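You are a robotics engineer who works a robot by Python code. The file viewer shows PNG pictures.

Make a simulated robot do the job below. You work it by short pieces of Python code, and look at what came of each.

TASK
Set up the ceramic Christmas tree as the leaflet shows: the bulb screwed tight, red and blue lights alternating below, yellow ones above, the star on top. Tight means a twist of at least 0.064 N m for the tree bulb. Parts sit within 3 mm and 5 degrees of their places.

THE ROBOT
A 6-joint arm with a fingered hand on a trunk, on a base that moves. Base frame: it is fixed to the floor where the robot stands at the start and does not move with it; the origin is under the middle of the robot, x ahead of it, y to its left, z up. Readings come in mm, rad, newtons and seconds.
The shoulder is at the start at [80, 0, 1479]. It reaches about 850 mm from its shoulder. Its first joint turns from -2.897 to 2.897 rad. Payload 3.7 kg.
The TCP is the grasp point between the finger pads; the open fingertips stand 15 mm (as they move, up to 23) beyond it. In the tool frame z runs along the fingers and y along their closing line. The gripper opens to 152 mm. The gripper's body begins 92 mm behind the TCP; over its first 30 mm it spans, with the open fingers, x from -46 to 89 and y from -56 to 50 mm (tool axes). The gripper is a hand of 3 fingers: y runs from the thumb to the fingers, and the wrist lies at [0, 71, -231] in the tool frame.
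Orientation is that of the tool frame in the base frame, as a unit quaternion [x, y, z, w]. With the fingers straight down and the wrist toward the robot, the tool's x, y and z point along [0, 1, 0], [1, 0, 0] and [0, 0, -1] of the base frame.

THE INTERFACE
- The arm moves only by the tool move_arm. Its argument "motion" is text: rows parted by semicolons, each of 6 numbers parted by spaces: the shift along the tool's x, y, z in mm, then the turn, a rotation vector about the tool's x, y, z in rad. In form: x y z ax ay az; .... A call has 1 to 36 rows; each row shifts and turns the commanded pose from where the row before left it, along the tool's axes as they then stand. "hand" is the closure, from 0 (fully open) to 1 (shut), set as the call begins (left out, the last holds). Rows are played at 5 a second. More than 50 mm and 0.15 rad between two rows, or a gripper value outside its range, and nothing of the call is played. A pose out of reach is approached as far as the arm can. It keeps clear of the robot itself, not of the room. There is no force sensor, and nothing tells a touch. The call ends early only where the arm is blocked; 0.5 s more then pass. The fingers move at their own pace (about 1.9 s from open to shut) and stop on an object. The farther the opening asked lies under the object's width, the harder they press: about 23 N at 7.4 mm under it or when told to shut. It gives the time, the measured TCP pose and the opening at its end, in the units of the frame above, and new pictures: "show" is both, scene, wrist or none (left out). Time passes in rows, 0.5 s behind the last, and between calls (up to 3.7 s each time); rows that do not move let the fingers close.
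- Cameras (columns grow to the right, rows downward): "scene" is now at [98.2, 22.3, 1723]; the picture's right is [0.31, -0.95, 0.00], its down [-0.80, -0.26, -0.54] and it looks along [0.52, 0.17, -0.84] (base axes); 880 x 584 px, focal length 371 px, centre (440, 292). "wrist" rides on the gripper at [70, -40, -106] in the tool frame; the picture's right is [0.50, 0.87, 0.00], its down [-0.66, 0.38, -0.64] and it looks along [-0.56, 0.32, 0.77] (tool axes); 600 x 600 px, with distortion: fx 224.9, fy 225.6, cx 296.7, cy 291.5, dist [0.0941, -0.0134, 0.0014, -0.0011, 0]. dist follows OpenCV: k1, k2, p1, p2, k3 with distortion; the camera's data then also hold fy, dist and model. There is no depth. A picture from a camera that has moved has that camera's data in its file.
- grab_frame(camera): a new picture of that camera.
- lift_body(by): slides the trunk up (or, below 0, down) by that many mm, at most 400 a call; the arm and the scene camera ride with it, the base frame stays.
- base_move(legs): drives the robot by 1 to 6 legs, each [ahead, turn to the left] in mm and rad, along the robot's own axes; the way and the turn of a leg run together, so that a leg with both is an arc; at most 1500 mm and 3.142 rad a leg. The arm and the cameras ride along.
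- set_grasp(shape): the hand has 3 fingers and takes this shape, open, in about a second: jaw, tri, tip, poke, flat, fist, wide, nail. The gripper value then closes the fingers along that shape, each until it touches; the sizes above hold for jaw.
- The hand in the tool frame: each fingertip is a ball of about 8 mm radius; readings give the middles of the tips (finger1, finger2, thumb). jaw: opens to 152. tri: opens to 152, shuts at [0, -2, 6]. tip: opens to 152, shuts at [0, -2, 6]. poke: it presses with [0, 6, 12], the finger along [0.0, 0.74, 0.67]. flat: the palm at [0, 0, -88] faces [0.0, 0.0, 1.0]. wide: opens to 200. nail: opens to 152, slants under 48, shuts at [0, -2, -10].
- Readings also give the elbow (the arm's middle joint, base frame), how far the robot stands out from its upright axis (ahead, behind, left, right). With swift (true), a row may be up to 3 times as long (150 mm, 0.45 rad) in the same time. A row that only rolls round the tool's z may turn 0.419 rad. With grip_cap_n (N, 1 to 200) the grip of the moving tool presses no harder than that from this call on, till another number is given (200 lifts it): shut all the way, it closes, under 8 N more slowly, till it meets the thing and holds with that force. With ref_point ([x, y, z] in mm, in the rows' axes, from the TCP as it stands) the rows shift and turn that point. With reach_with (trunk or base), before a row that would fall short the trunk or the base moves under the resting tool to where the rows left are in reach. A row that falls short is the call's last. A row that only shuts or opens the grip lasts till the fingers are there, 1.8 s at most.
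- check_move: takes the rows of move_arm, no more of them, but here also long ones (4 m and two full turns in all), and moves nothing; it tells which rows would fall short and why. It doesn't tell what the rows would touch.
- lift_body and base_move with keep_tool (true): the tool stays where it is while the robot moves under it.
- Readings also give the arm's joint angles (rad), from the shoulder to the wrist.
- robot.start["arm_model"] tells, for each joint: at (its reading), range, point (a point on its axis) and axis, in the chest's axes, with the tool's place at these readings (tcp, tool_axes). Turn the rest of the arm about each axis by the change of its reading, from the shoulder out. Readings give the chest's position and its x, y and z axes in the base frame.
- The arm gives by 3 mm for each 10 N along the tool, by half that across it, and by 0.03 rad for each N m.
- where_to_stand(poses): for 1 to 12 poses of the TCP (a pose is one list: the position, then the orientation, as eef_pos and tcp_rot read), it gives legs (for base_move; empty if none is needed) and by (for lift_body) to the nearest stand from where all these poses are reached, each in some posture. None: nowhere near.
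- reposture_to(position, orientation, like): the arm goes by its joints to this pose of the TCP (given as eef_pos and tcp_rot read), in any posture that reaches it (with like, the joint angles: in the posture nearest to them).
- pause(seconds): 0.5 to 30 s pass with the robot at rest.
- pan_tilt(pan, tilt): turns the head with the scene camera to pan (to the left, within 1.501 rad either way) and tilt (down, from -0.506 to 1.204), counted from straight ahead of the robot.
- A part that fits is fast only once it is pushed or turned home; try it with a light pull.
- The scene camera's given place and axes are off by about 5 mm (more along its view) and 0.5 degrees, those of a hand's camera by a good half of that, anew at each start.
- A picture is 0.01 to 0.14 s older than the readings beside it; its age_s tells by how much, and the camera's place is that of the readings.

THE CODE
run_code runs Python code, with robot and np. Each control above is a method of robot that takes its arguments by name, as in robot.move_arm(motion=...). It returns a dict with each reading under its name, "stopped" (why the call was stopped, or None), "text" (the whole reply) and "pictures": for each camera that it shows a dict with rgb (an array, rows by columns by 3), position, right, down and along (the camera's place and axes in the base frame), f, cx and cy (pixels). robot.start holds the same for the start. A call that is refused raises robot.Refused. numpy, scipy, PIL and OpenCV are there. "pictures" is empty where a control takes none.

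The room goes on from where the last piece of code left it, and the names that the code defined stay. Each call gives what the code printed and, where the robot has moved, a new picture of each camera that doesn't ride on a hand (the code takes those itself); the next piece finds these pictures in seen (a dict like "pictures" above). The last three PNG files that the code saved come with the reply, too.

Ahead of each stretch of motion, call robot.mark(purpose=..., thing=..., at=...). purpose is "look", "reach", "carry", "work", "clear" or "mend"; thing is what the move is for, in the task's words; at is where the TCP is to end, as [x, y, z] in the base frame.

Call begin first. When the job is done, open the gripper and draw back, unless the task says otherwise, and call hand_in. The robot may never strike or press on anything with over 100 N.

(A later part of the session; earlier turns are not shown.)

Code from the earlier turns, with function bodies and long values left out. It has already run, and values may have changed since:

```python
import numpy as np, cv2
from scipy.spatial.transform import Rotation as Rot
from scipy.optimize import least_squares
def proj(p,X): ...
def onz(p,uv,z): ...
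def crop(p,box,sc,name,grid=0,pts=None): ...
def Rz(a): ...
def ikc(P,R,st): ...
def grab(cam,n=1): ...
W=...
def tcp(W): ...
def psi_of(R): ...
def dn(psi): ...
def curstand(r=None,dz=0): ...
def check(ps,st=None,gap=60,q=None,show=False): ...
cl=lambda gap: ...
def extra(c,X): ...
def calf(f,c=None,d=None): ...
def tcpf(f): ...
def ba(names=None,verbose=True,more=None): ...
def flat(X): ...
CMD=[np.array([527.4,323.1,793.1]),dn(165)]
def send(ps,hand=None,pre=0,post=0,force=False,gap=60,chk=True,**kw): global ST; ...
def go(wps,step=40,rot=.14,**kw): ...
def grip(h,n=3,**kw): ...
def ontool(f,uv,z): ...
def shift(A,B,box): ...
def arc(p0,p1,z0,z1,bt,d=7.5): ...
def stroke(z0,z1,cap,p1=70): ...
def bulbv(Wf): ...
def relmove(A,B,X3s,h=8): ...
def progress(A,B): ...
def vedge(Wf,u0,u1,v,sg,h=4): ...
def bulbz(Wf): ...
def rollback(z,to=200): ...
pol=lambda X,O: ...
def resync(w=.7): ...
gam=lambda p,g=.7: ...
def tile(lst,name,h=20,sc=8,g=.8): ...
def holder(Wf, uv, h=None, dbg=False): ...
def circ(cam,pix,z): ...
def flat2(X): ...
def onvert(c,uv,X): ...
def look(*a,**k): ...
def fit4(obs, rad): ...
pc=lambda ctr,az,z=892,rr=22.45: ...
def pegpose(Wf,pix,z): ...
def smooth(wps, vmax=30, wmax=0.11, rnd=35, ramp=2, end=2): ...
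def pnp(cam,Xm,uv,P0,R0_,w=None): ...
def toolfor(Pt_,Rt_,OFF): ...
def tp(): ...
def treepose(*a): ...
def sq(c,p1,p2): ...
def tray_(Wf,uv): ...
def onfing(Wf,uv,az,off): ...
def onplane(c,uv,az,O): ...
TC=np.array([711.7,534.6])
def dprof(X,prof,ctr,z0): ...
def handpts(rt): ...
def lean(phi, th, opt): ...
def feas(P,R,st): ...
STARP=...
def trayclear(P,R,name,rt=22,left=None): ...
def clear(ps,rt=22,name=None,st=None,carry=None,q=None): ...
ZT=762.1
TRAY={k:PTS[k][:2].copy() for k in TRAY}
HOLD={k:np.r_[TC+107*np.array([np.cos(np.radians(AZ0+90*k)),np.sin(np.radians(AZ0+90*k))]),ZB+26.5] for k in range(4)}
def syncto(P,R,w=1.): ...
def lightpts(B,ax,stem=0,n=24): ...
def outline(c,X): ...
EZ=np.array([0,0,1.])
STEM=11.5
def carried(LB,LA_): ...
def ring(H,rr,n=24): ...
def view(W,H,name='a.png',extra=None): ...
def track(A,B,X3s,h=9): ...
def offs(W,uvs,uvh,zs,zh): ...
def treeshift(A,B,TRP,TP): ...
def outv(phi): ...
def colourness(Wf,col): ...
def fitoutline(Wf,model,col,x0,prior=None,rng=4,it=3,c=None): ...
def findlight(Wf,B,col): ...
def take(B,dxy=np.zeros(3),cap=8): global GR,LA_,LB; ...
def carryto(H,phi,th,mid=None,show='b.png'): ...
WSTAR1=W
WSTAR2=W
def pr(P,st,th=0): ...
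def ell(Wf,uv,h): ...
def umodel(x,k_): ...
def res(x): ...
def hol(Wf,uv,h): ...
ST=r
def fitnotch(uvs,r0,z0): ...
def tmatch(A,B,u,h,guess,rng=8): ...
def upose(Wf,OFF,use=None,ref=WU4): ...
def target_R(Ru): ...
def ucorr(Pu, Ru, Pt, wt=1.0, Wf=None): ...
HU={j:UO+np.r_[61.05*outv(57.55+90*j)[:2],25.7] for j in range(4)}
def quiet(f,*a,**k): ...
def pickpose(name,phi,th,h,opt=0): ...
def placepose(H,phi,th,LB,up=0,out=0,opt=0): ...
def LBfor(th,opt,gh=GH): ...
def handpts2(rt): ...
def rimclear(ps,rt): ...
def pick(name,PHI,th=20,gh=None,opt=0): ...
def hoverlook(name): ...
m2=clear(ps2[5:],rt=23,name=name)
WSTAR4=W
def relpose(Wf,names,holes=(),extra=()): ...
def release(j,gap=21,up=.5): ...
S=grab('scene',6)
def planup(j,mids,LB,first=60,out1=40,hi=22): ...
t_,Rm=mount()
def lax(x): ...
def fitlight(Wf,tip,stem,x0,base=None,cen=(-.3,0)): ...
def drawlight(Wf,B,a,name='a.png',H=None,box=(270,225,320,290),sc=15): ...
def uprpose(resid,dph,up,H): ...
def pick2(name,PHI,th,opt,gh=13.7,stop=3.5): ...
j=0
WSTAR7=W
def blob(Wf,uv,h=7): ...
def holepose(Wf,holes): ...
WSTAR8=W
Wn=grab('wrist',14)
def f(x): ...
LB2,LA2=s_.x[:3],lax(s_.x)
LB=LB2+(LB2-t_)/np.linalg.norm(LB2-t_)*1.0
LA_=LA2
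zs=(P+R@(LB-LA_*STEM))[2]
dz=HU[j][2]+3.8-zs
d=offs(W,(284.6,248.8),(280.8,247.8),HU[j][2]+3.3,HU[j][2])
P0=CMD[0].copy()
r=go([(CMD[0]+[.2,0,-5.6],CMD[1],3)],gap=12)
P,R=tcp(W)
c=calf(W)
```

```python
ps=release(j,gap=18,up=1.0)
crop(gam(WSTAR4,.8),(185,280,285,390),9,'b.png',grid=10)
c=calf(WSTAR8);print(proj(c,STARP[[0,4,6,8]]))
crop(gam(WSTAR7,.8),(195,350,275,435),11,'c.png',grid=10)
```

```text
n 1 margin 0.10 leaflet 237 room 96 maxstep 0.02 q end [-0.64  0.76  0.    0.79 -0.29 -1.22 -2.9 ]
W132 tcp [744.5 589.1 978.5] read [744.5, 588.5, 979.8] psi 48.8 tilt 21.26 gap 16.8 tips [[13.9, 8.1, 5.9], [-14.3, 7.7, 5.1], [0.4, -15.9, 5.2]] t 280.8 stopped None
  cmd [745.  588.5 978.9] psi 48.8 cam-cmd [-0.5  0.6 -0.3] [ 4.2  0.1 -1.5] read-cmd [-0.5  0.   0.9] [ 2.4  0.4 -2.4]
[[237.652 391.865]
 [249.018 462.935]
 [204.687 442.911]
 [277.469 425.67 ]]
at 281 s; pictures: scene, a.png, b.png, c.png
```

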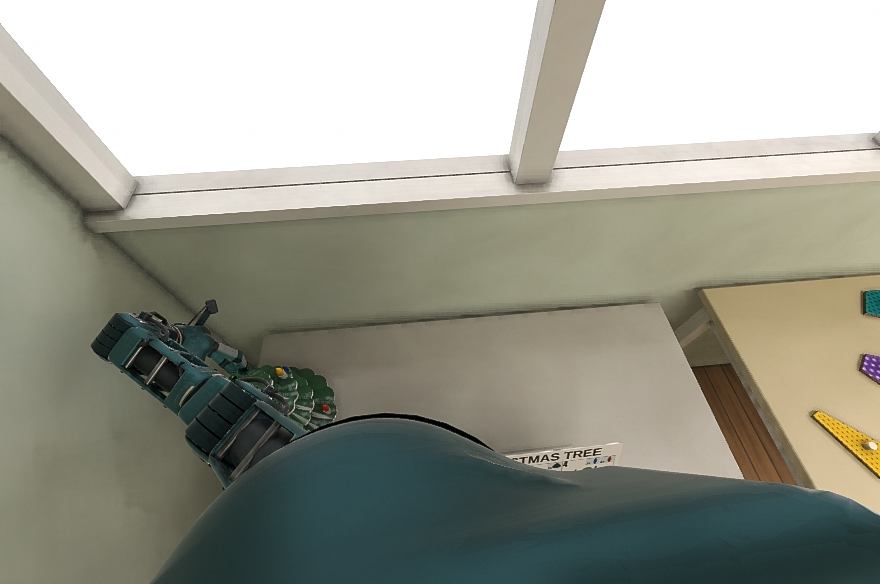

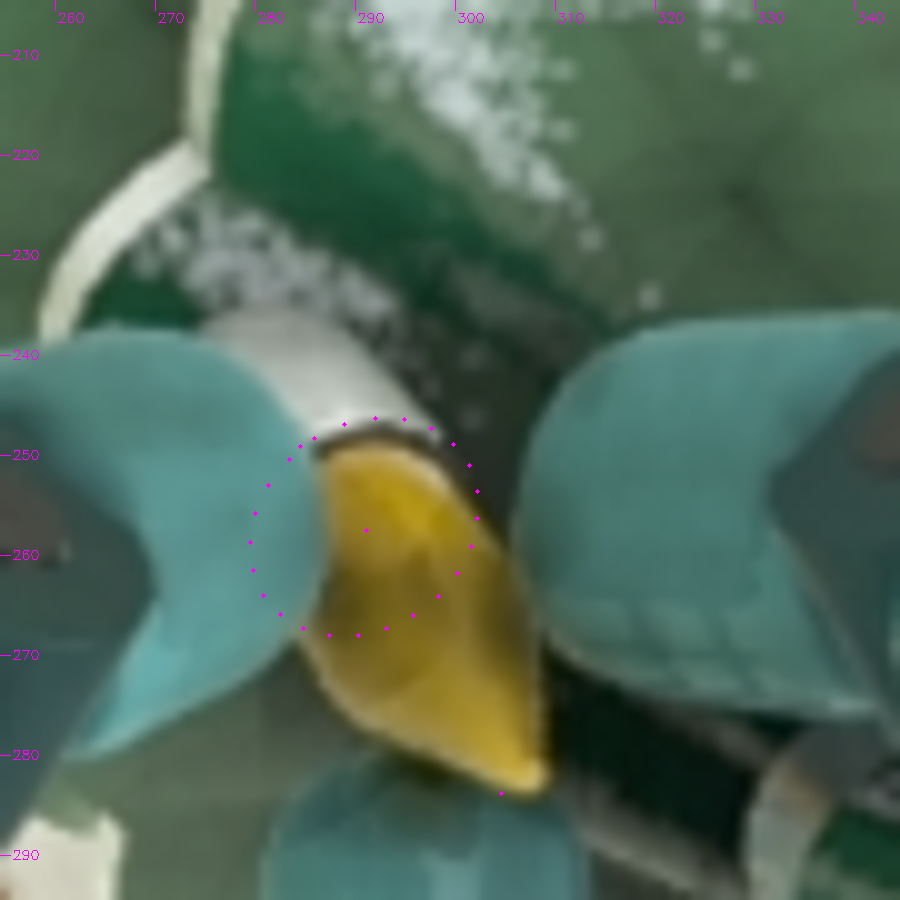

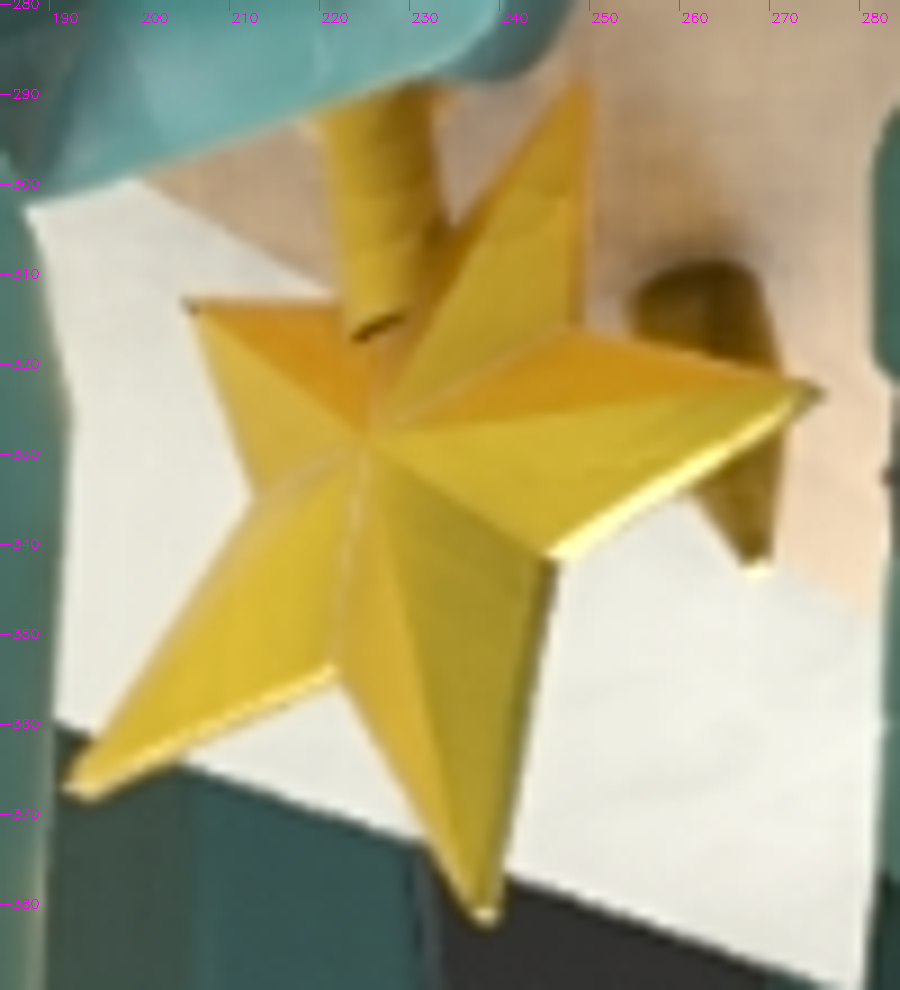

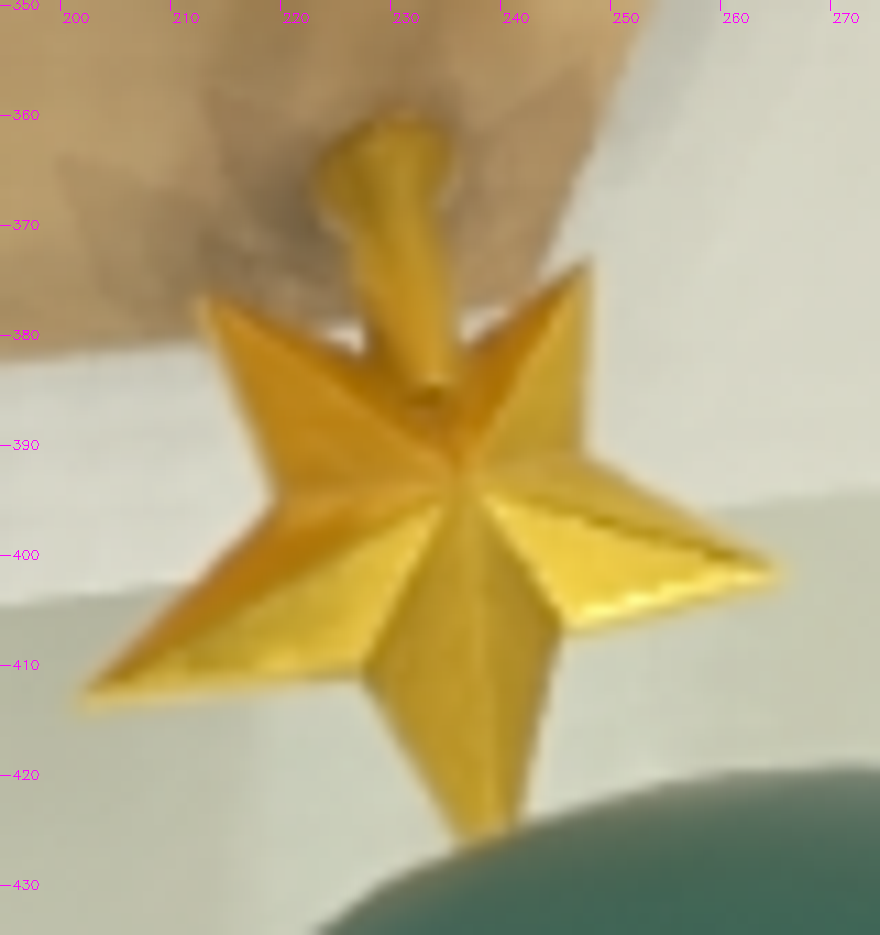

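```python
def smodel(x,key):
    C_=np.array([x[0],x[1],x[2]]);u=np.array([np.cos(x[3]),np.sin(x[3]),0]);v=np.array([-np.sin(x[3]),np.cos(x[3]),0]);Ro,Ri,T=x[4:7]
    kind,a,sd=key
    if kind=='t': return C_+Ro*(np.sin(np.radians(a))*u+np.cos(np.radians(a))*EZ)
    if kind=='i': return C_+Ri*(np.sin(np.radians(a))*u+np.cos(np.radians(a))*EZ)+sd*1.2*v
    if kind=='a': return C_+sd*T*v
    if kind=='f': return np.array([x[0],x[1],ZT+1])
SO=[(WSTAR4,{('t',0,0):(238.5,381.5),('t',72,0):(275,323),('t',-72,0):(193,367.5),('t',144,0):(249.5,288.5),('t',-144,0):(205.5,313),('a',0,1):(226,328.3),('i',36,1):(245.5,340.5),('i',-36,1):(221.5,353.5),('i',-108,1):(212.8,334.5),('i',108,1):(247.5,316)}),
(WSTAR7,{('t',72,0):(202,413),('t',-72,0):(265,401.5),('t',144,0):(212.7,376),('t',-144,0):(248,373),('a',0,-1):(236.3,393),('f',0,0):(229.5,365.7),('i',36,-1):(227.7,410.3),('i',-36,-1):(245.5,405.5),('i',108,-1):(220,394.5),('i',-108,-1):(247.3,391)}),
(WSTAR1,{('t',-72,0):(105,94),('t',72,0):(289.5,3)}),(WSTAR2,{('t',-72,0):(70.5,133.5)})]
d0=[np.array([.7,-3.,1.2]),np.array([.1,-.9,.5]),np.array([1.2,0,0]),np.array([.3,-.9,0])]
def f(x):
    o=[]
    for i,(Wf,ob) in enumerate(SO):
        c=calf(Wf)
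        for key,uv in ob.items(): o+=list((np.ravel(proj(c,smodel(x,key)-x[7+3*i:10+3*i]))-uv)/(.6 if i<2 else 1.5))
        o+=list((x[7+3*i:10+3*i]-d0[i])/1.)
    return np.array(o)
s_=least_squares(f,np.r_[483,502,795,.26,29,12,6,np.ravel(d0)],loss='soft_l1');SX=s_.x[:7];print(SX.round(2),np.degrees(SX[3]),s_.x[7:].round(1),np.abs(s_.fun).max().round(1),np.sqrt(np.diag(np.linalg.inv(s_.jac.T@s_.jac)))[:7].round(2))
print('tray grid guess',TRAY['N4']+(TRAY['F5']-TRAY['F4']))
c=calf(WSTAR7);print('collar dia',np.linalg.norm(onz(c,(223.3,367),ZT+1)-onz(c,(235.6,364),ZT+1)))
st=curstand()
for zz in(800,):
    print([(p,feas(np.r_[SX[:2],zz],dn(p),st)) for p in(104,284)])
for zz in(1100,1115,1130,1145): print(zz,[(p,th_,feas(np.r_[TC,zz],lean(p,th_,0),st)) for p in(12.45,) for th_ in(0,10)])
```

```text
[483.07 502.15 797.38   0.23  28.56  12.71   5.51] 13.407131115378007 [ 0.4 -2.4  1.2  0.2 -1.3  0.2  1.2  0.  -0.5  0.6 -1.1 -0.1] 2.1 [0.57 0.61 0.64 0.01 0.23 0.19 0.43]
tray grid guess [482.588 502.787]
collar dia 11.750902569986444
[(104, [(np.float64(0.32), [0.3, -0.6, 2.7], 113, 169), (np.float64(0.02), [-2.8, 0.6, -0.5], 113, 169)]), (284, None)]
1100 [(12.45, 0, [(np.float64(0.21), [-0.6, -1.8, -2.4], 149, 169)]), (12.45, 10, [(np.float64(0.13), [-0.4, -1.9, -2.5], 163, 151)])]
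1115 [(12.45, 0, [(np.float64(0.17), [-0.6, -1.8, -2.5], 155, 169)]), (12.45, 10, [(np.float64(0.08), [-0.4, -1.9, -2.5], 170, 151)])]
1130 [(12.45, 0, [(np.float64(0.13), [-0.6, -1.9, -2.5], 162, 169)]), (12.45, 10, [(np.float64(0.04), [-0.4, -2.0, -2.5], 177, 151)])]
1145 [(12.45, 0, [(np.float64(0.09), [-0.6, -1.9, -2.5], 170, 169)]), (12.45, 10, [(np.float64(0.0), [-0.4, -2.0, -2.5], 185, 151)])]
at 281 s; pictures: none, as the robot has not moved
```

```python
SC=np.array([483.0,502.3,797.4]);SA=13.4;PS=SA+270
for dz in(0,-15,-30,-50,-70):
    st=curstand(dz=dz);row=[]
    for zz in(808,830,850,870):
        o=ikc(np.r_[SC[:2],zz],dn(PS),st);row.append((zz,o[0][0][[3,5]].round(2).tolist() if o else None))
    print(dz,row)
st=curstand()
for th_,lam in((4,0),(6,0),(8,0),(8,-45),(8,-90),(12,-90),(8,90)):
    row=[]
    for zz in(808,830,850,870):
        o=ikc(np.r_[SC[:2],zz],lean(PS+lam,th_,-lam),st);row.append((zz,o[0][0][[3,5]].round(2).tolist() if o else None))
    print(th_,lam,row)
```

```text
0 [(808, None), (830, [0.64, -1.84]), (850, [0.83, -1.98]), (870, [0.97, -2.08])]
-15 [(808, [0.55, -1.78]), (830, [0.79, -1.95]), (850, [0.94, -2.05]), (870, [1.06, -2.15])]
-30 [(808, [0.73, -1.9]), (830, [0.9, -2.03]), (850, [1.03, -2.13]), (870, [1.13, -2.21])]
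-50 [(808, [0.89, -2.02]), (830, [1.03, -2.13]), (850, [1.13, -2.21]), (870, [1.23, -2.3])]
-70 [(808, [1.02, -2.12]), (830, [1.13, -2.21]), (850, [1.23, -2.3]), (870, [1.31, -2.37])]
4 0 [(808, [0.62, -1.72]), (830, [0.84, -1.87]), (850, [0.98, -1.98]), (870, [1.1, -2.07])]
6 0 [(808, [0.72, -1.74]), (830, [0.91, -1.87]), (850, [1.04, -1.97]), (870, [1.15, -2.06])]
8 0 [(808, [0.81, -1.74]), (830, [0.97, -1.86]), (850, [1.1, -1.96]), (870, [1.2, -2.05])]
8 -45 [(808, [0.73, -1.74]), (830, [0.91, -1.87]), (850, [1.05, -1.97]), (870, [1.16, -2.06])]
8 -90 [(808, None), (830, [0.67, -1.85]), (850, [0.85, -1.98]), (870, [0.98, -2.08])]
12 -90 [(808, None), (830, [0.65, -1.84]), (850, [0.84, -1.97]), (870, [0.98, -2.07])]
8 90 [(808, None), (830, [0.52, -1.8]), (850, [0.75, -1.95]), (870, [0.9, -2.07])]
at 281 s; pictures: none, as the robot has not moved
```

```python
def starpts(C_,R_):
    # points over the star's body in its own frame (x in plane, z up), as spheres
    pts=[[0,0,0,5.5]]
    for a in range(0,360,72):
        for s_ in(8,15,22,27): pts.append([s_*np.sin(np.radians(a)),0,s_*np.cos(np.radians(a)),max(2,6.5-s_*.17)])
    pts+=[[0,0,-z_,4.2] for z_ in(14,20,26)]+[[0,0,-34,6],[0,0,-42,3.5],[0,0,-48,3.5]]
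    pts=np.array(pts,float);return np.c_[C_+pts[:,:3]@R_.T,pts[:,3]]
STARP=starpts(SC,Rz(np.radians(SA)))[:,:3]
Rg=lean(PS,4,0);Y0=-3.3
def starpose(C_,R_,up=0): return C_+[0,0,4.3+up]-R_@[0,Y0,6],R_
Ph,Rh=starpose(SC,Rg,36)
sv=list(CMD);CMD[0],CMD[1]=ps[-1]
wps=[(np.array([738,622,1018.]),lean(80,21,-34)),(np.array([640,612,1008.]),lean(30,20,-10)),(np.array([560,550,925.]),lean(332,23,0)),(np.array([505,508,872.]),lean(298,17,0)),(Ph,Rh)]
ps2=smooth(wps,vmax=34,wmax=.13,rnd=20,ramp=1,end=2);CMD[0],CMD[1]=sv
m=clear(ps2,rt=30,name=None);check(ps+ps2,show=True,gap=44);print(rimclear(ps,16.5))
```

```text
{'tree': 31.9, 'tray': 16.0, 'placed': -8.7, 'upper': -5.9}
[745. 589. 984.] 49 [-0.64  0.75  0.    0.82 -0.29 -1.25 -2.91] 0.09 [ 599.  384. 1253.] 236
[746. 589. 989.] 49 [-0.63  0.75  0.    0.84 -0.29 -1.27 -2.92] 0.08 [ 599.  384. 1253.] 235
[ 748.  593. 1007.] 49 [-0.63  0.77  0.    0.89 -0.28 -1.32 -2.93] 0.07 [ 600.  386. 1256.] 239
[ 743.  607. 1012.] 46 [-0.65  0.83  0.    0.78 -0.3  -1.29 -2.86] 0.14 [ 602.  400. 1273.] 261
[ 726.  620. 1017.] 41 [-0.68  0.87  0.    0.72 -0.32 -1.3  -2.73] 0.27 [ 598.  411. 1285.] 276
[ 702.  618. 1014.] 35 [-0.7   0.81  0.    0.83 -0.32 -1.38 -2.6 ] 0.4 [ 589.  403. 1270.] 259
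[ 677.  616. 1012.] 29 [-0.72  0.76  0.    0.93 -0.32 -1.46 -2.48] 0.52 [ 580.  393. 1255.] 243
[ 653.  613. 1009.] 23 [-0.74  0.71  0.    1.03 -0.32 -1.54 -2.35] 0.47 [ 570.  384. 1241.] 228
[ 635.  608. 1002.] 16 [-0.76  0.65  0.    1.11 -0.32 -1.59 -2.22] 0.41 [ 563.  372. 1228.] 212
[623. 599. 990.] 9 [-0.76  0.6   0.    1.16 -0.33 -1.63 -2.1 ] 0.38 [ 556.  359. 1216.] 196
[611. 590. 978.] 3 [-0.77  0.54  0.    1.22 -0.33 -1.67 -1.97] 0.34 [ 550.  346. 1204.] 180
[600. 581. 966.] 356 [-0.78  0.49  0.    1.27 -0.33 -1.7  -1.84] 0.31 [ 544.  332. 1193.] 166
[588. 572. 954.] 349 [-0.8   0.43  0.    1.31 -0.33 -1.73 -1.7 ] 0.28 [ 538.  317. 1183.] 153
[576. 563. 942.] 342 [-0.81  0.38  0.    1.35 -0.32 -1.75 -1.57] 0.25 [ 531.  302. 1174.] 142
[565. 554. 930.] 335 [-0.83  0.33  0.    1.39 -0.3  -1.77 -1.42] 0.23 [ 525.  287. 1166.] 133
[553. 545. 919.] 328 [-0.86  0.29  0.    1.41 -0.3  -1.8  -1.27] 0.21 [ 518.  275. 1161.] 128
[542. 536. 908.] 321 [-0.89  0.26  0.    1.42 -0.29 -1.83 -1.11] 0.17 [ 512.  267. 1157.] 126
[531. 528. 897.] 314 [-0.93  0.23  0.    1.41 -0.28 -1.86 -0.95] 0.14 [ 506.  259. 1154.] 125
[519. 519. 886.] 307 [-0.97  0.21  0.    1.4  -0.26 -1.89 -0.78] 0.12 [ 501.  253. 1152.] 125
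[508. 511. 875.] 300 [-1.02  0.2   0.    1.38 -0.22 -1.91 -0.61] 0.1 [ 496.  249. 1150.] 126
[499. 507. 864.] 294 [-1.06  0.24  0.    1.28 -0.19 -1.94 -0.46] 0.07 [ 492.  262. 1155.] 134
[491. 506. 854.] 289 [-1.09  0.31  0.    1.12 -0.16 -1.95 -0.32] 0.05 [ 488.  285. 1164.] 149
[485. 505. 847.] 285 [-1.11  0.37  0.    0.99 -0.13 -1.95 -0.23] 0.06 [ 484.  303. 1172.] 163
[482. 505. 844.] 283 [-1.12  0.4   0.    0.92 -0.11 -1.94 -0.19] 0.07 [ 483.  314. 1178.] 171
n 24 margin 0.05 leaflet 125 room 79 maxstep 0.17 q end [-1.12  0.4   0.    0.92 -0.11 -1.94 -0.19]
1.1
at 281 s; pictures: none, as the robot has not moved
```

```python
m1=clear(ps2[:2],rt=17);m2=clear(ps2[2:],rt=30,q=[-0.68,0.87,0,0.72,-0.32,-1.3,-2.73]);assert min(m1.values())>2 and min(m2.values())>8
send(ps+ps2[:2],gap=18)
robot.mark(purpose='reach',thing='star',at=Ph.tolist())
r=send(ps2[2:],hand=cl(44),gap=44);look(r,save='b.png',n=8);WS1=W
def sdraw(Wf,C_,R_,name='a.png',box=(230,190,370,330),sc=7,extra=None):
    c=calf(Wf);V=[]
    for a in range(0,360,36):
        r_=SX[4] if a%72==0 else SX[5];V.append([r_*np.sin(np.radians(a)),0,r_*np.cos(np.radians(a))])
    V=np.array(V);Ed=np.vstack([np.linspace(a,b,7) for a,b in zip(V,np.roll(V,-1,0))]+[[[0,5.5,0],[0,-5.5,0]]]+[ring(np.array([0,0,-35.3]),5.85,16)])
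    pts=proj(c,C_+Ed@R_.T)
    if extra is not None: pts=np.vstack([pts,proj(c,extra)])
    crop(gam(Wf,.8),box,sc,name,grid=10,pts=pts)
sdraw(W,SC,Rz(np.radians(SA)),box=(230,160,370,300))
S=grab('scene',6);crop(gam(S,.8),(205,345,355,475),6.5,'c.png',grid=10)
```

```text
{'tree': 71.3, 'tray': 99.0, 'placed': 16.2, 'upper': 22.2}
{'tree': 31.9, 'tray': 16.0, 'placed': -8.7, 'upper': -5.9}
Traceback (most recent call last):
  File "code183", line 1, in <module>
    m1=clear(ps2[:2],rt=17);m2=clear(ps2[2:],rt=30,q=[-0.68,0.87,0,0.72,-0.32,-1.3,-2.73]);assert min(m1.values())>2 and min(m2.values())>8
                                                                                                  ^^^^^^^^^^^^^^^^^^^^^^^^^^^^^^^^^^^^^^^^^
AssertionError
at 281 s; pictures: none, as the robot has not moved
```

```python
def perpose(pl,rt,q):
    for P_,R_ in pl:
        m=quiet(clear,[(P_,R_)],rt=rt,q=q);o=ikc(P_,R_,curstand());o.sort(key=lambda t:np.abs(t[0]-q).max());q=o[0][0]
        if min(m.values())<30: print(P_.round(),round(psi_of(R_)),{k_:round(float(v)) for k_,v in m.items()},'cam',(P_+R_@[70,-40,-112]).round())
q0=np.array([-0.68,0.87,0,0.72,-0.32,-1.3,-2.73]);perpose(ps2[2:],30,q0)
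sv=list(CMD);CMD[0],CMD[1]=ps[-1]
wps=[(np.array([738,624,1018.]),lean(80,21,-34)),(np.array([620,620,1012.]),lean(35,20,-12)),(np.array([520,570,945.]),lean(345,23,0)),(np.array([487,516,872.]),lean(300,17,0)),(Ph,Rh)]
ps2=smooth(wps,vmax=34,wmax=.13,rnd=20,ramp=1,end=2);CMD[0],CMD[1]=sv
print('new');perpose(ps2[2:],30,q0);check(ps+ps2,gap=44)
```

```text
[ 702.  618. 1014.] 35 {'tree': 69, 'tray': 99, 'placed': 40, 'upper': 15} cam [ 793.  619. 1118.]
[ 677.  616. 1012.] 29 {'tree': 70, 'tray': 99, 'placed': 27, 'upper': 19} cam [ 771.  603. 1113.]
[ 653.  613. 1009.] 23 {'tree': 78, 'tray': 99, 'placed': 21, 'upper': 32} cam [ 747.  587. 1107.]
[ 635.  608. 1002.] 16 {'tree': 73, 'tray': 99, 'placed': 29, 'upper': 25} cam [ 726.  568. 1098.]
[623. 599. 990.] 9 {'tree': 63, 'tray': 99, 'placed': 22, 'upper': 4} cam [ 710.  547. 1085.]
[611. 590. 978.] 3 {'tree': 56, 'tray': 99, 'placed': 10, 'upper': -6} cam [ 692.  527. 1071.]
[600. 581. 966.] 356 {'tree': 43, 'tray': 99, 'placed': -4, 'upper': 1} cam [ 672.  508. 1058.]
[588. 572. 954.] 349 {'tree': 34, 'tray': 99, 'placed': -9, 'upper': -1} cam [ 652.  490. 1045.]
[576. 563. 942.] 342 {'tree': 32, 'tray': 99, 'placed': 11, 'upper': 2} cam [ 630.  472. 1031.]
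[565. 554. 930.] 335 {'tree': 37, 'tray': 99, 'placed': 30, 'upper': 0} cam [ 608.  457. 1018.]
[553. 545. 919.] 328 {'tree': 47, 'tray': 99, 'placed': 37, 'upper': 11} cam [ 584.  444. 1007.]
[499. 507. 864.] 294 {'tree': 86, 'tray': 28, 'placed': 80, 'upper': 83} cam [462. 420. 964.]
[491. 506. 854.] 289 {'tree': 83, 'tray': 22, 'placed': 80, 'upper': 91} cam [443. 430. 959.]
[485. 505. 847.] 285 {'tree': 82, 'tray': 17, 'placed': 81, 'upper': 97} cam [431. 438. 955.]
[482. 505. 844.] 283 {'tree': 81, 'tray': 16, 'placed': 81, 'upper': 99} cam [425. 442. 953.]
new
[ 691.  622. 1016.] 35 {'tree': 73, 'tray': 99, 'placed': 44, 'upper': 21} cam [ 783.  624. 1119.]
[ 659.  621. 1014.] 29 {'tree': 81, 'tray': 99, 'placed': 28, 'upper': 33} cam [ 752.  610. 1115.]
[ 605.  613. 1002.] 17 {'tree': 91, 'tray': 99, 'placed': 47, 'upper': 28} cam [ 697.  575. 1098.]
[587. 604. 990.] 10 {'tree': 87, 'tray': 99, 'placed': 41, 'upper': 17} cam [ 675.  553. 1084.]
[569. 594. 978.] 3 {'tree': 79, 'tray': 99, 'placed': 27, 'upper': 29} cam [ 651.  533. 1070.]
[551. 585. 966.] 357 {'tree': 73, 'tray': 99, 'placed': 24, 'upper': 41} cam [ 625.  513. 1056.]
[488. 517. 873.] 301 {'tree': 98, 'tray': 27, 'placed': 95, 'upper': 88} cam [463. 421. 969.]
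[485. 512. 863.] 295 {'tree': 95, 'tray': 20, 'placed': 93, 'upper': 94} cam [449. 426. 964.]
[484. 509. 853.] 289 {'tree': 88, 'tray': 17, 'placed': 87, 'upper': 97} cam [437. 433. 959.]
[483. 506. 847.] 285 {'tree': 84, 'tray': 16, 'placed': 83, 'upper': 99} cam [429. 439. 955.]
[482. 505. 844.] 283 {'tree': 81, 'tray': 16, 'placed': 81, 'upper': 99} cam [425. 442. 953.]
n 24 margin 0.06 leaflet 132 room 76 maxstep 0.16 q end [-1.12  0.4   0.    0.92 -0.11 -1.94 -0.19]
at 281 s; pictures: none, as the robot has not moved
```

```python
sv=list(CMD);CMD[0],CMD[1]=ps[-1]
wps=[(np.array([740,627,1019.]),lean(80,21,-34)),(np.array([605,626,1016.]),lean(36,20,-13)),(np.array([505,574,948.]),lean(345,23,0)),(np.array([485,517,872.]),lean(300,17,0)),(Ph,Rh)]
ps2=smooth(wps,vmax=34,wmax=.13,rnd=20,ramp=1,end=2);CMD[0],CMD[1]=sv
perpose(ps2[2:],30,q0)
m1=clear(ps2[:2],rt=17);m2=clear(ps2[2:],rt=30,q=q0);assert min(m1.values())>2 and min(m2.values())>14
send(ps+ps2[:2],gap=18)
robot.mark(purpose='reach',thing='star',at=Ph.tolist())
r=send(ps2[2:],hand=cl(44),gap=44);look(r,save='b.png',n=8);WS1=W
def sdraw(Wf,C_,R_,name='a.png',box=(230,190,370,330),sc=7,extra=None):
    c=calf(Wf);V=[]
    for a in range(0,360,36):
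        r_=SX[4] if a%72==0 else SX[5];V.append([r_*np.sin(np.radians(a)),0,r_*np.cos(np.radians(a))])
    V=np.array(V);Ed=np.vstack([np.linspace(a,b,7) for a,b in zip(V,np.roll(V,-1,0))]+[[[0,5.5,0],[0,-5.5,0]]]+[ring(np.array([0,0,-35.3]),5.85,16)])
    pts=proj(c,C_+Ed@R_.T)
    if extra is not None: pts=np.vstack([pts,proj(c,extra)])
    crop(gam(Wf,.8),box,sc,name,grid=10,pts=pts)
sdraw(W,SC,Rz(np.radians(SA)),box=(230,160,370,300))
S=grab('scene',6);crop(gam(S,.8),(205,345,355,475),6.5,'c.png',grid=10)
```

```text
[ 693.  627. 1018.] 37 {'tree': 77, 'tray': 99, 'placed': 49, 'upper': 25} cam [ 784.  631. 1122.]
[486. 519. 874.] 301 {'tree': 99, 'tray': 26, 'placed': 96, 'upper': 90} cam [463. 422. 970.]
[484. 513. 864.] 295 {'tree': 97, 'tray': 20, 'placed': 95, 'upper': 95} cam [449. 426. 964.]
[483. 509. 854.] 289 {'tree': 89, 'tray': 16, 'placed': 88, 'upper': 98} cam [436. 433. 959.]
[483. 506. 847.] 285 {'tree': 84, 'tray': 16, 'placed': 83, 'upper': 99} cam [429. 439. 955.]
[482. 505. 844.] 283 {'tree': 81, 'tray': 16, 'placed': 81, 'upper': 99} cam [425. 442. 953.]
{'tree': 72.2, 'tray': 99.0, 'placed': 16.6, 'upper': 23.5}
{'tree': 77.3, 'tray': 15.8, 'placed': 34.4, 'upper': 24.9}
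n 5 margin 0.07 leaflet 235 room 73 maxstep 0.14 q end [-0.68  0.9   0.    0.65 -0.33 -1.27 -2.73]
n 19 margin 0.06 leaflet 134 room 71 maxstep 0.16 q end [-1.12  0.4   0.    0.92 -0.11 -1.94 -0.19]
W133 tcp [481.9 507.9 844.1] read [482.1, 508.3, 843.3] psi 283.6 tilt 4.14 gap 43.4 tips [[25.3, 15.1, 6.1], [-26.5, 14.3, 5.5], [-0.5, -30.2, 5.4]] t 286.5 stopped None
  cmd [482.3 505.1 843.9] psi 283.4 cam-cmd [-0.5  2.8  0.2] [ 2.9 -1.9  2.7] read-cmd [-0.2  3.2 -0.6] [ 1.2 -4.1  0.8]
at 287 s; pictures: scene, b.png, a.png, c.png
```

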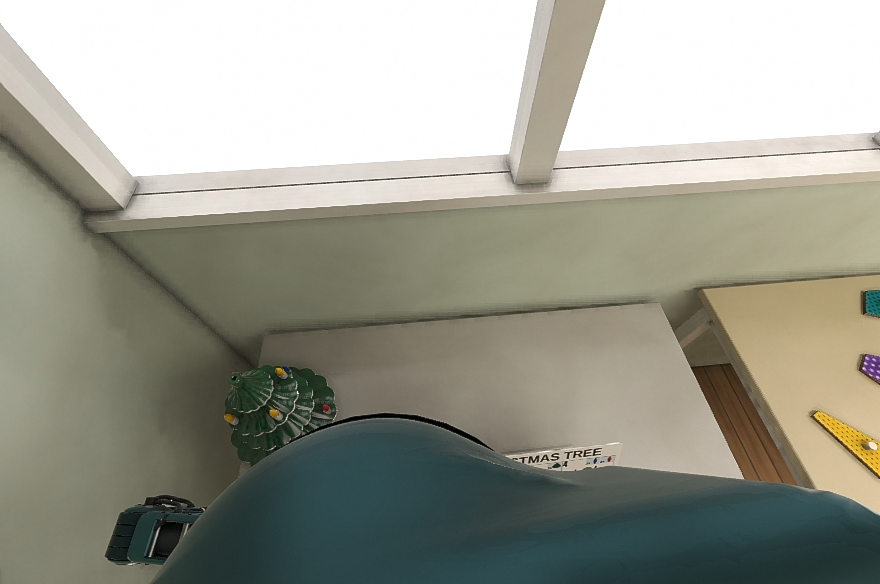

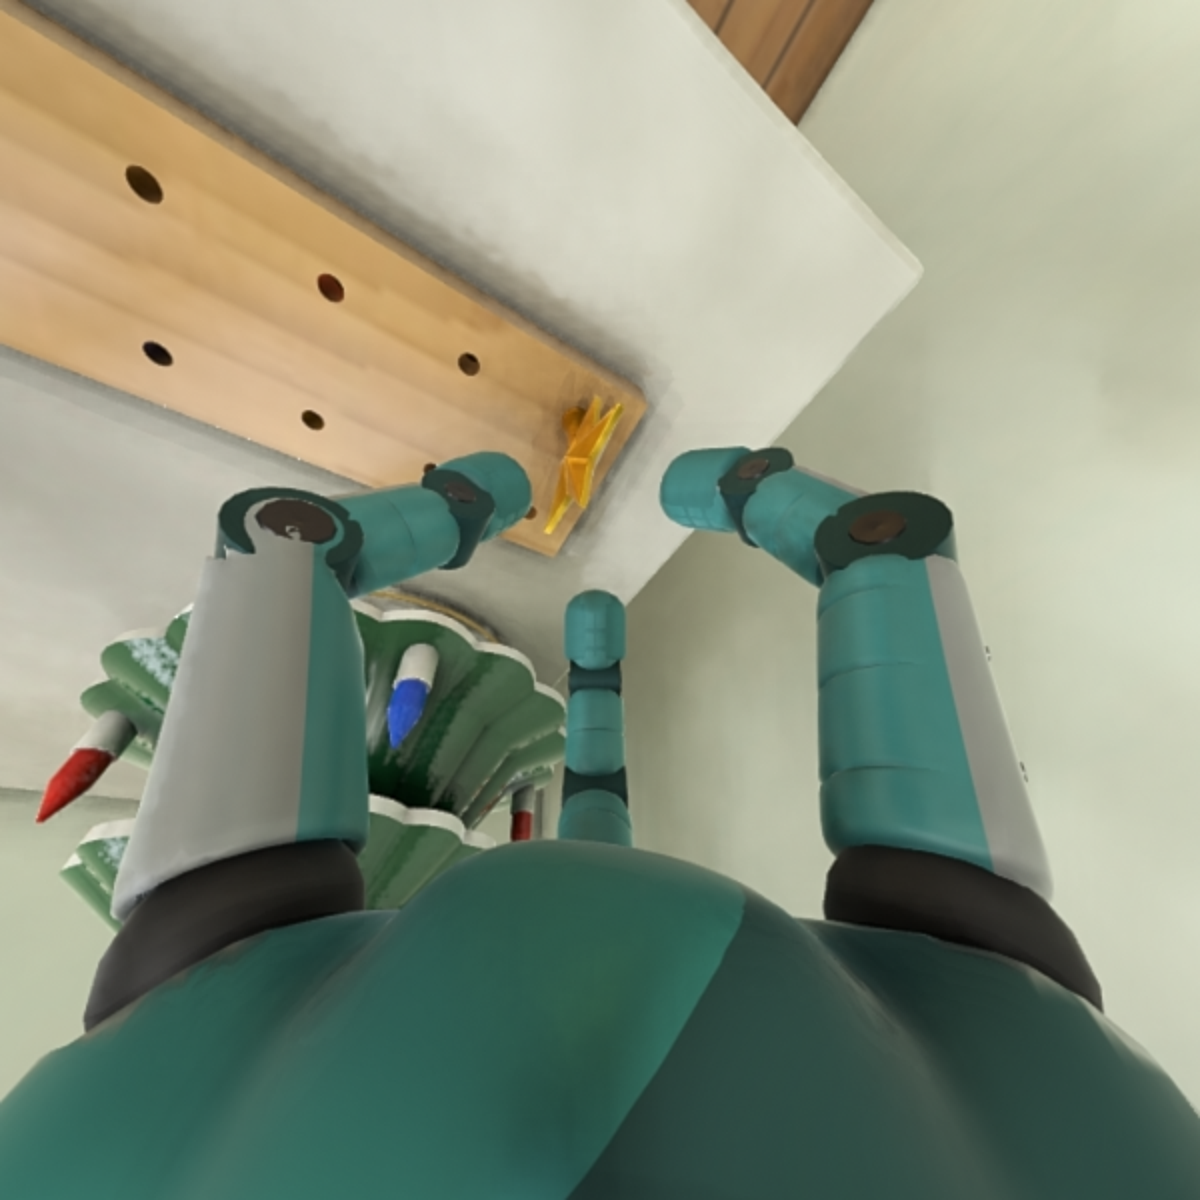

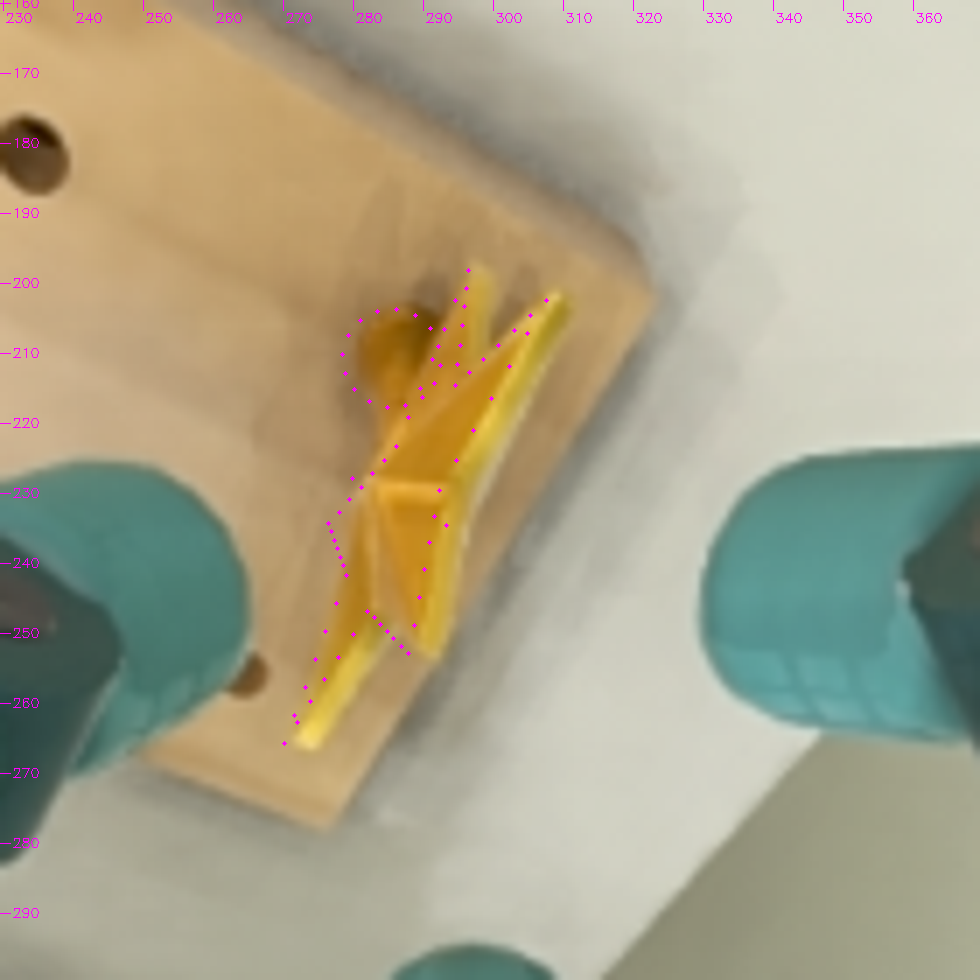

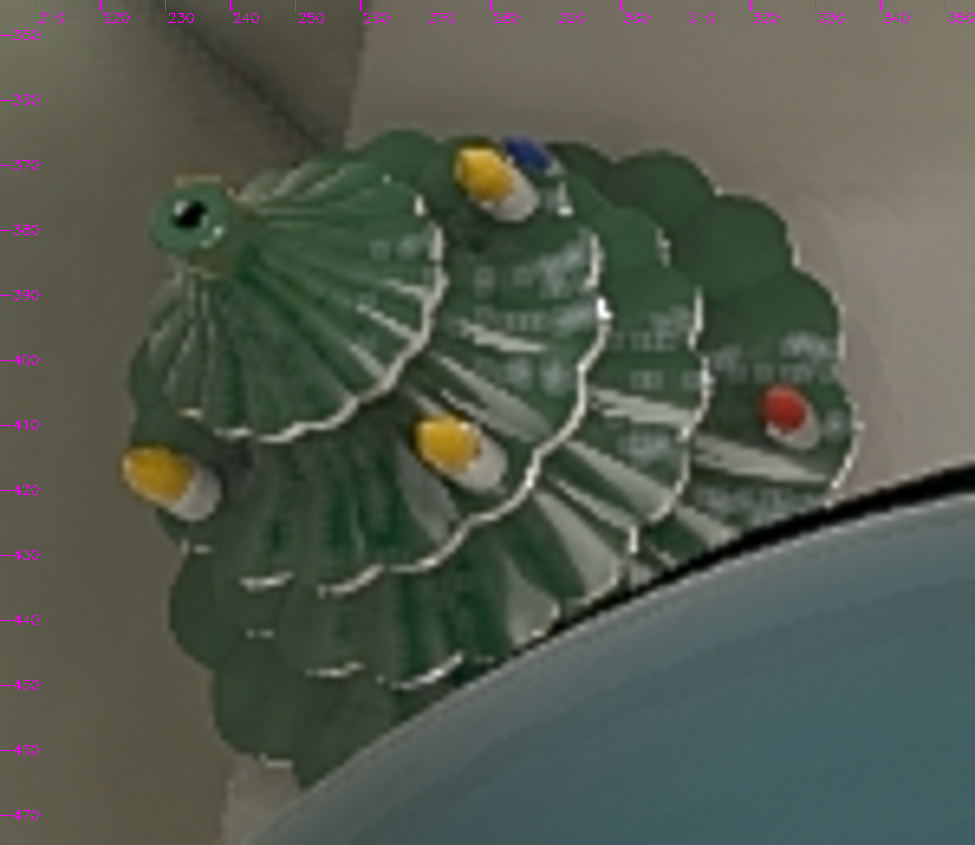

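```python
Pt,Rt=holepose(W,('N2','N3','N4','F2','F3'));print(Pt)
SM=np.array([smodel(np.r_[0,0,0,0,SX[4:7]],k_) for k_ in(('t',-72,0),('t',72,0),('t',0,0),('t',-144,0),('a',0,-1))])
def starfit(Wf,uv,C0,R0_,idx=None,upright=True):
    c=calf(Wf);idx=list(range(len(uv))) if idx is None else idx
    f=lambda x:np.r_[np.ravel(proj(c,C0+x[:3]+SM[idx]@(Rot.from_rotvec(x[3:]).as_matrix()@R0_).T)-np.array(uv))/.5,x[:3]/2.,x[3:5]/(.01 if upright else .06),x[5]/.05]
    s_=least_squares(f,np.zeros(6));print('star shift',s_.x[:3].round(1),np.degrees(s_.x[3:]).round(1),(s_.fun[:-6]*.5).round(1));return C0+s_.x[:3],Rot.from_rotvec(s_.x[3:]).as_matrix()@R0_
Cs,Rs=starfit(W,[(309.5,202.5),(273.5,265.5),(290.7,252.7),(298,198),(283,229)],SC,Rz(np.radians(SA)))
P,R=tcp(W);print('by holes',Pt-P,'by star',SC-Cs)
syncto(P+((Pt-P)+(SC-Cs))/2,Rt,.9)
Pg,_=starpose(SC,Rg)
robot.mark(purpose='reach',thing='star',at=Pg.tolist())
r=go([(Pg+[0,0,20],Rg,16),(Pg,Rg,7)],gap=44,hand=cl(40));look(r,save=None,n=8);WS2=W
Pt,Rt=holepose(W,('N2','N3','N4','F2','F3'));print('to go',Pg-Pt)
P,R=tcp(W);sdraw(W,P+R@(Rt.T@(SC-Pt)),R@Rt.T@Rz(np.radians(SA)),box=(230,190,370,330))
```

```text
true-read [ 0.9 -1.   0.9] [-1.1 -1.  -2.1] [ 0.   0.2  0.  -0.   0.2  0.1 -0.1 -0.1 -0.2 -0.1]
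[482.797 506.954 844.937]
star shift [-0.7  2.1 -1.3] [-0.1  0.1  1.5] [-0.  -0.1  0.1  0.4  0.1  0.2  0.3  0.3 -0.5 -0.8]
by holes [ 0.934 -0.98   0.851] by star [ 0.667 -2.076  1.342]
n 5 margin 0.11 leaflet 175 room 133 maxstep 0.08 q end [-1.12  0.5   0.    0.58 -0.11 -1.7  -0.16]
W134 tcp [481.4 506.2 807.4] read [481.0, 506.8, 806.0] psi 283.5 tilt 4.18 gap 39.4 tips [[25.0, 14.1, 6.2], [-24.3, 13.9, 5.7], [0.1, -28.1, 6.1]] t 288.0 stopped None
  cmd [482.3 505.1 807.9] psi 283.4 cam-cmd [-1.   1.1 -0.5] [ 3.3 -0.3  1.9] read-cmd [-1.3  1.7 -1.9] [ 3.  -1.9  2.8]
true-read [ 1.4 -0.3  0.5] [-1.3 -0.9 -0.2] [-0.   0.4 -0.  -0.1  0.3  0.  -0.1 -0.1 -0.1 -0.1]
to go [-0.382 -0.803  0.037]
at 288 s; pictures: scene, a.png
```

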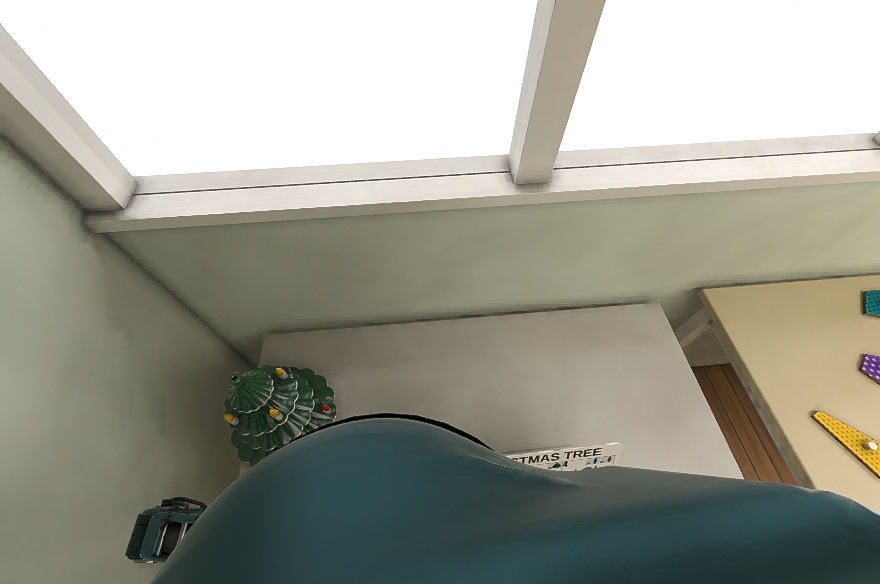

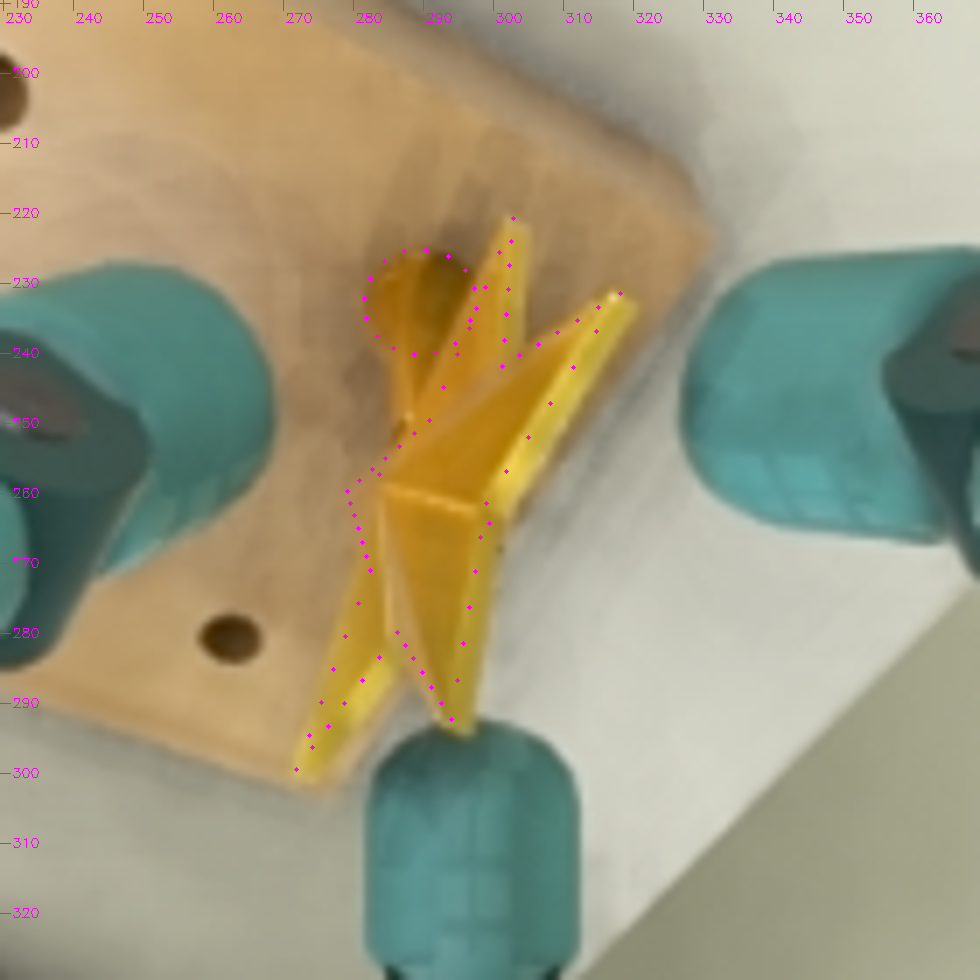

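```python
r=go([(CMD[0]+[-.4,-.3,0],CMD[1])],hand=1.0,post=5,grip_cap_n=7,gap=30);look(r,save=None,n=8);WS3=W
Pt,Rt=holepose(W,('N2','N3','N4','F2','F3'))
P,R=tcp(W);Cs,Rs=P+R@(Rt.T@(SC-Pt)),R@Rt.T@Rz(np.radians(SA));sdraw(W,Cs,Rs,box=(230,190,370,330))
```

```text
n 1 margin 0.30 leaflet 197 room 133 maxstep 0.01 q end [-1.12  0.5   0.    0.59 -0.11 -1.71 -0.16]
W135 tcp [481.2 506.1 807.8] read [480.8, 506.7, 806.4] psi 283.5 tilt 4.20 gap 13.3 tips [[10.5, 5.7, 4.4], [-11.2, 5.8, 4.1], [-0.9, -14.7, 6.4]] t 290.5 stopped None
  cmd [481.9 504.8 807.9] psi 283.4 cam-cmd [-0.8  1.3 -0.1] [ 3.7 -0.6  2.3] read-cmd [-1.1  1.9 -1.5] [ 3.  -1.9  2.8]
true-read [ 0.9 -0.6  0.2] [-1.2 -0.8 -0.3] [ 0.   0.4 -0.  -0.1  0.2 -0.  -0.2 -0.2 -0.  -0.1]
at 290 s; pictures: scene, a.png
```

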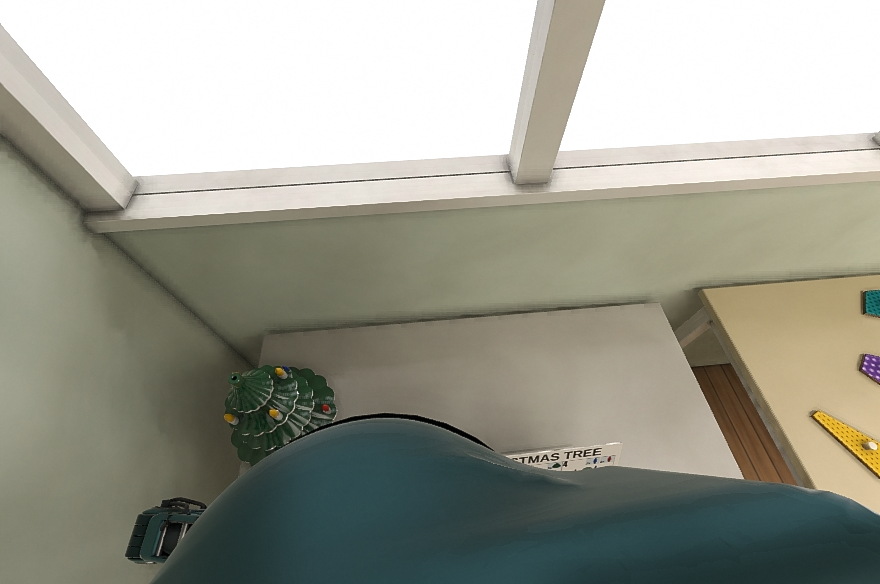

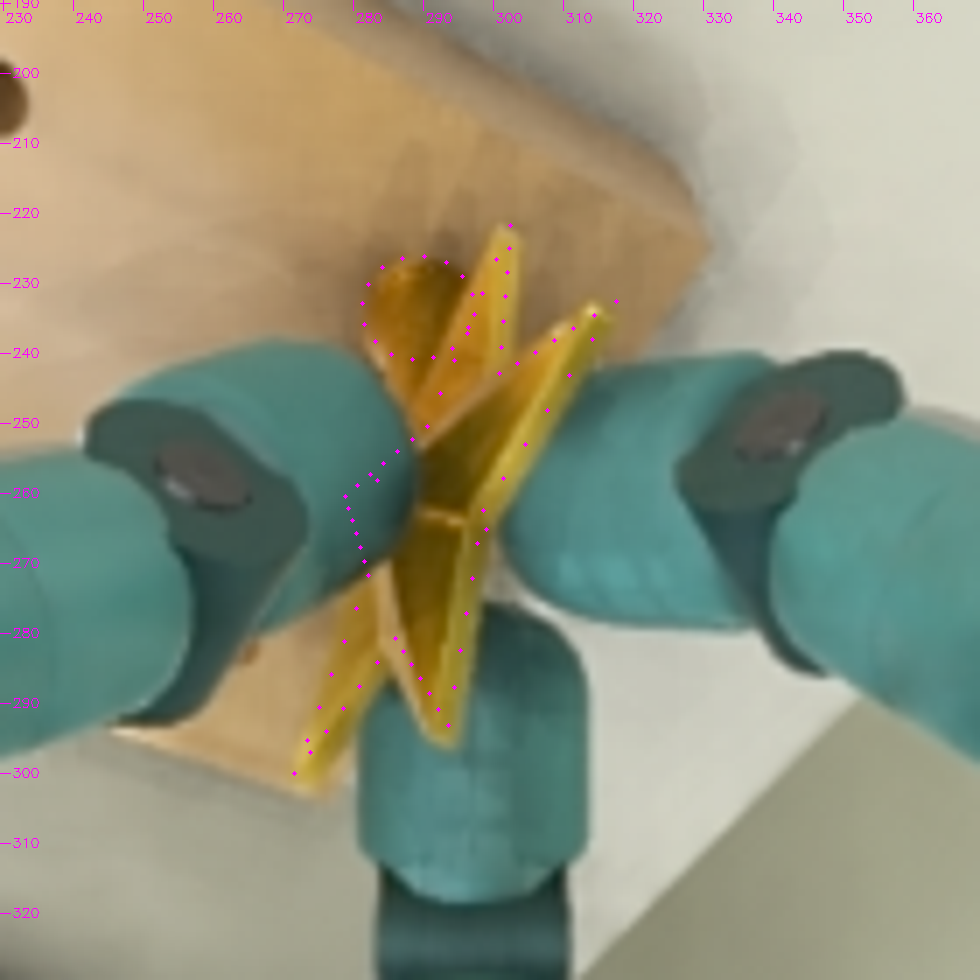

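```python
robot.mark(purpose='carry',thing='star',at=[TC[0],TC[1],1104])
r=go([(CMD[0]+[0,0,27],CMD[1],7)],gap=14);look(r,save=None,n=10);WS4=W
P4s,R4s=tcp(WS3);SOFF=(R4s.T@(Cs-P4s),R4s.T@Rs);P,R=tcp(W)
sdraw(W,P+R@SOFF[0],R@SOFF[1],box=(250,195,340,315),sc=9)
crop(gam(W,.8),(250,195,340,315),9,'b.png',grid=10)
```

```text
n 4 margin 0.12 leaflet 175 room 133 maxstep 0.09 q end [-1.12  0.42  0.    0.85 -0.11 -1.89 -0.18]
W136 tcp [481.1 504.9 834.2] read [480.5, 505.1, 833.4] psi 283.6 tilt 4.06 gap 12.5 tips [[10.5, 5.7, 4.4], [-11.0, 6.3, 4.8], [0.1, -13.4, 5.5]] t 291.8 stopped None
  cmd [481.9 504.8 834.9] psi 283.4 cam-cmd [-0.8  0.1 -0.7] [ 1.2 -0.4  3.8] read-cmd [-1.4  0.3 -1.5] [ 3.  -1.9  2.8]
at 292 s; pictures: scene, a.png, b.png
```

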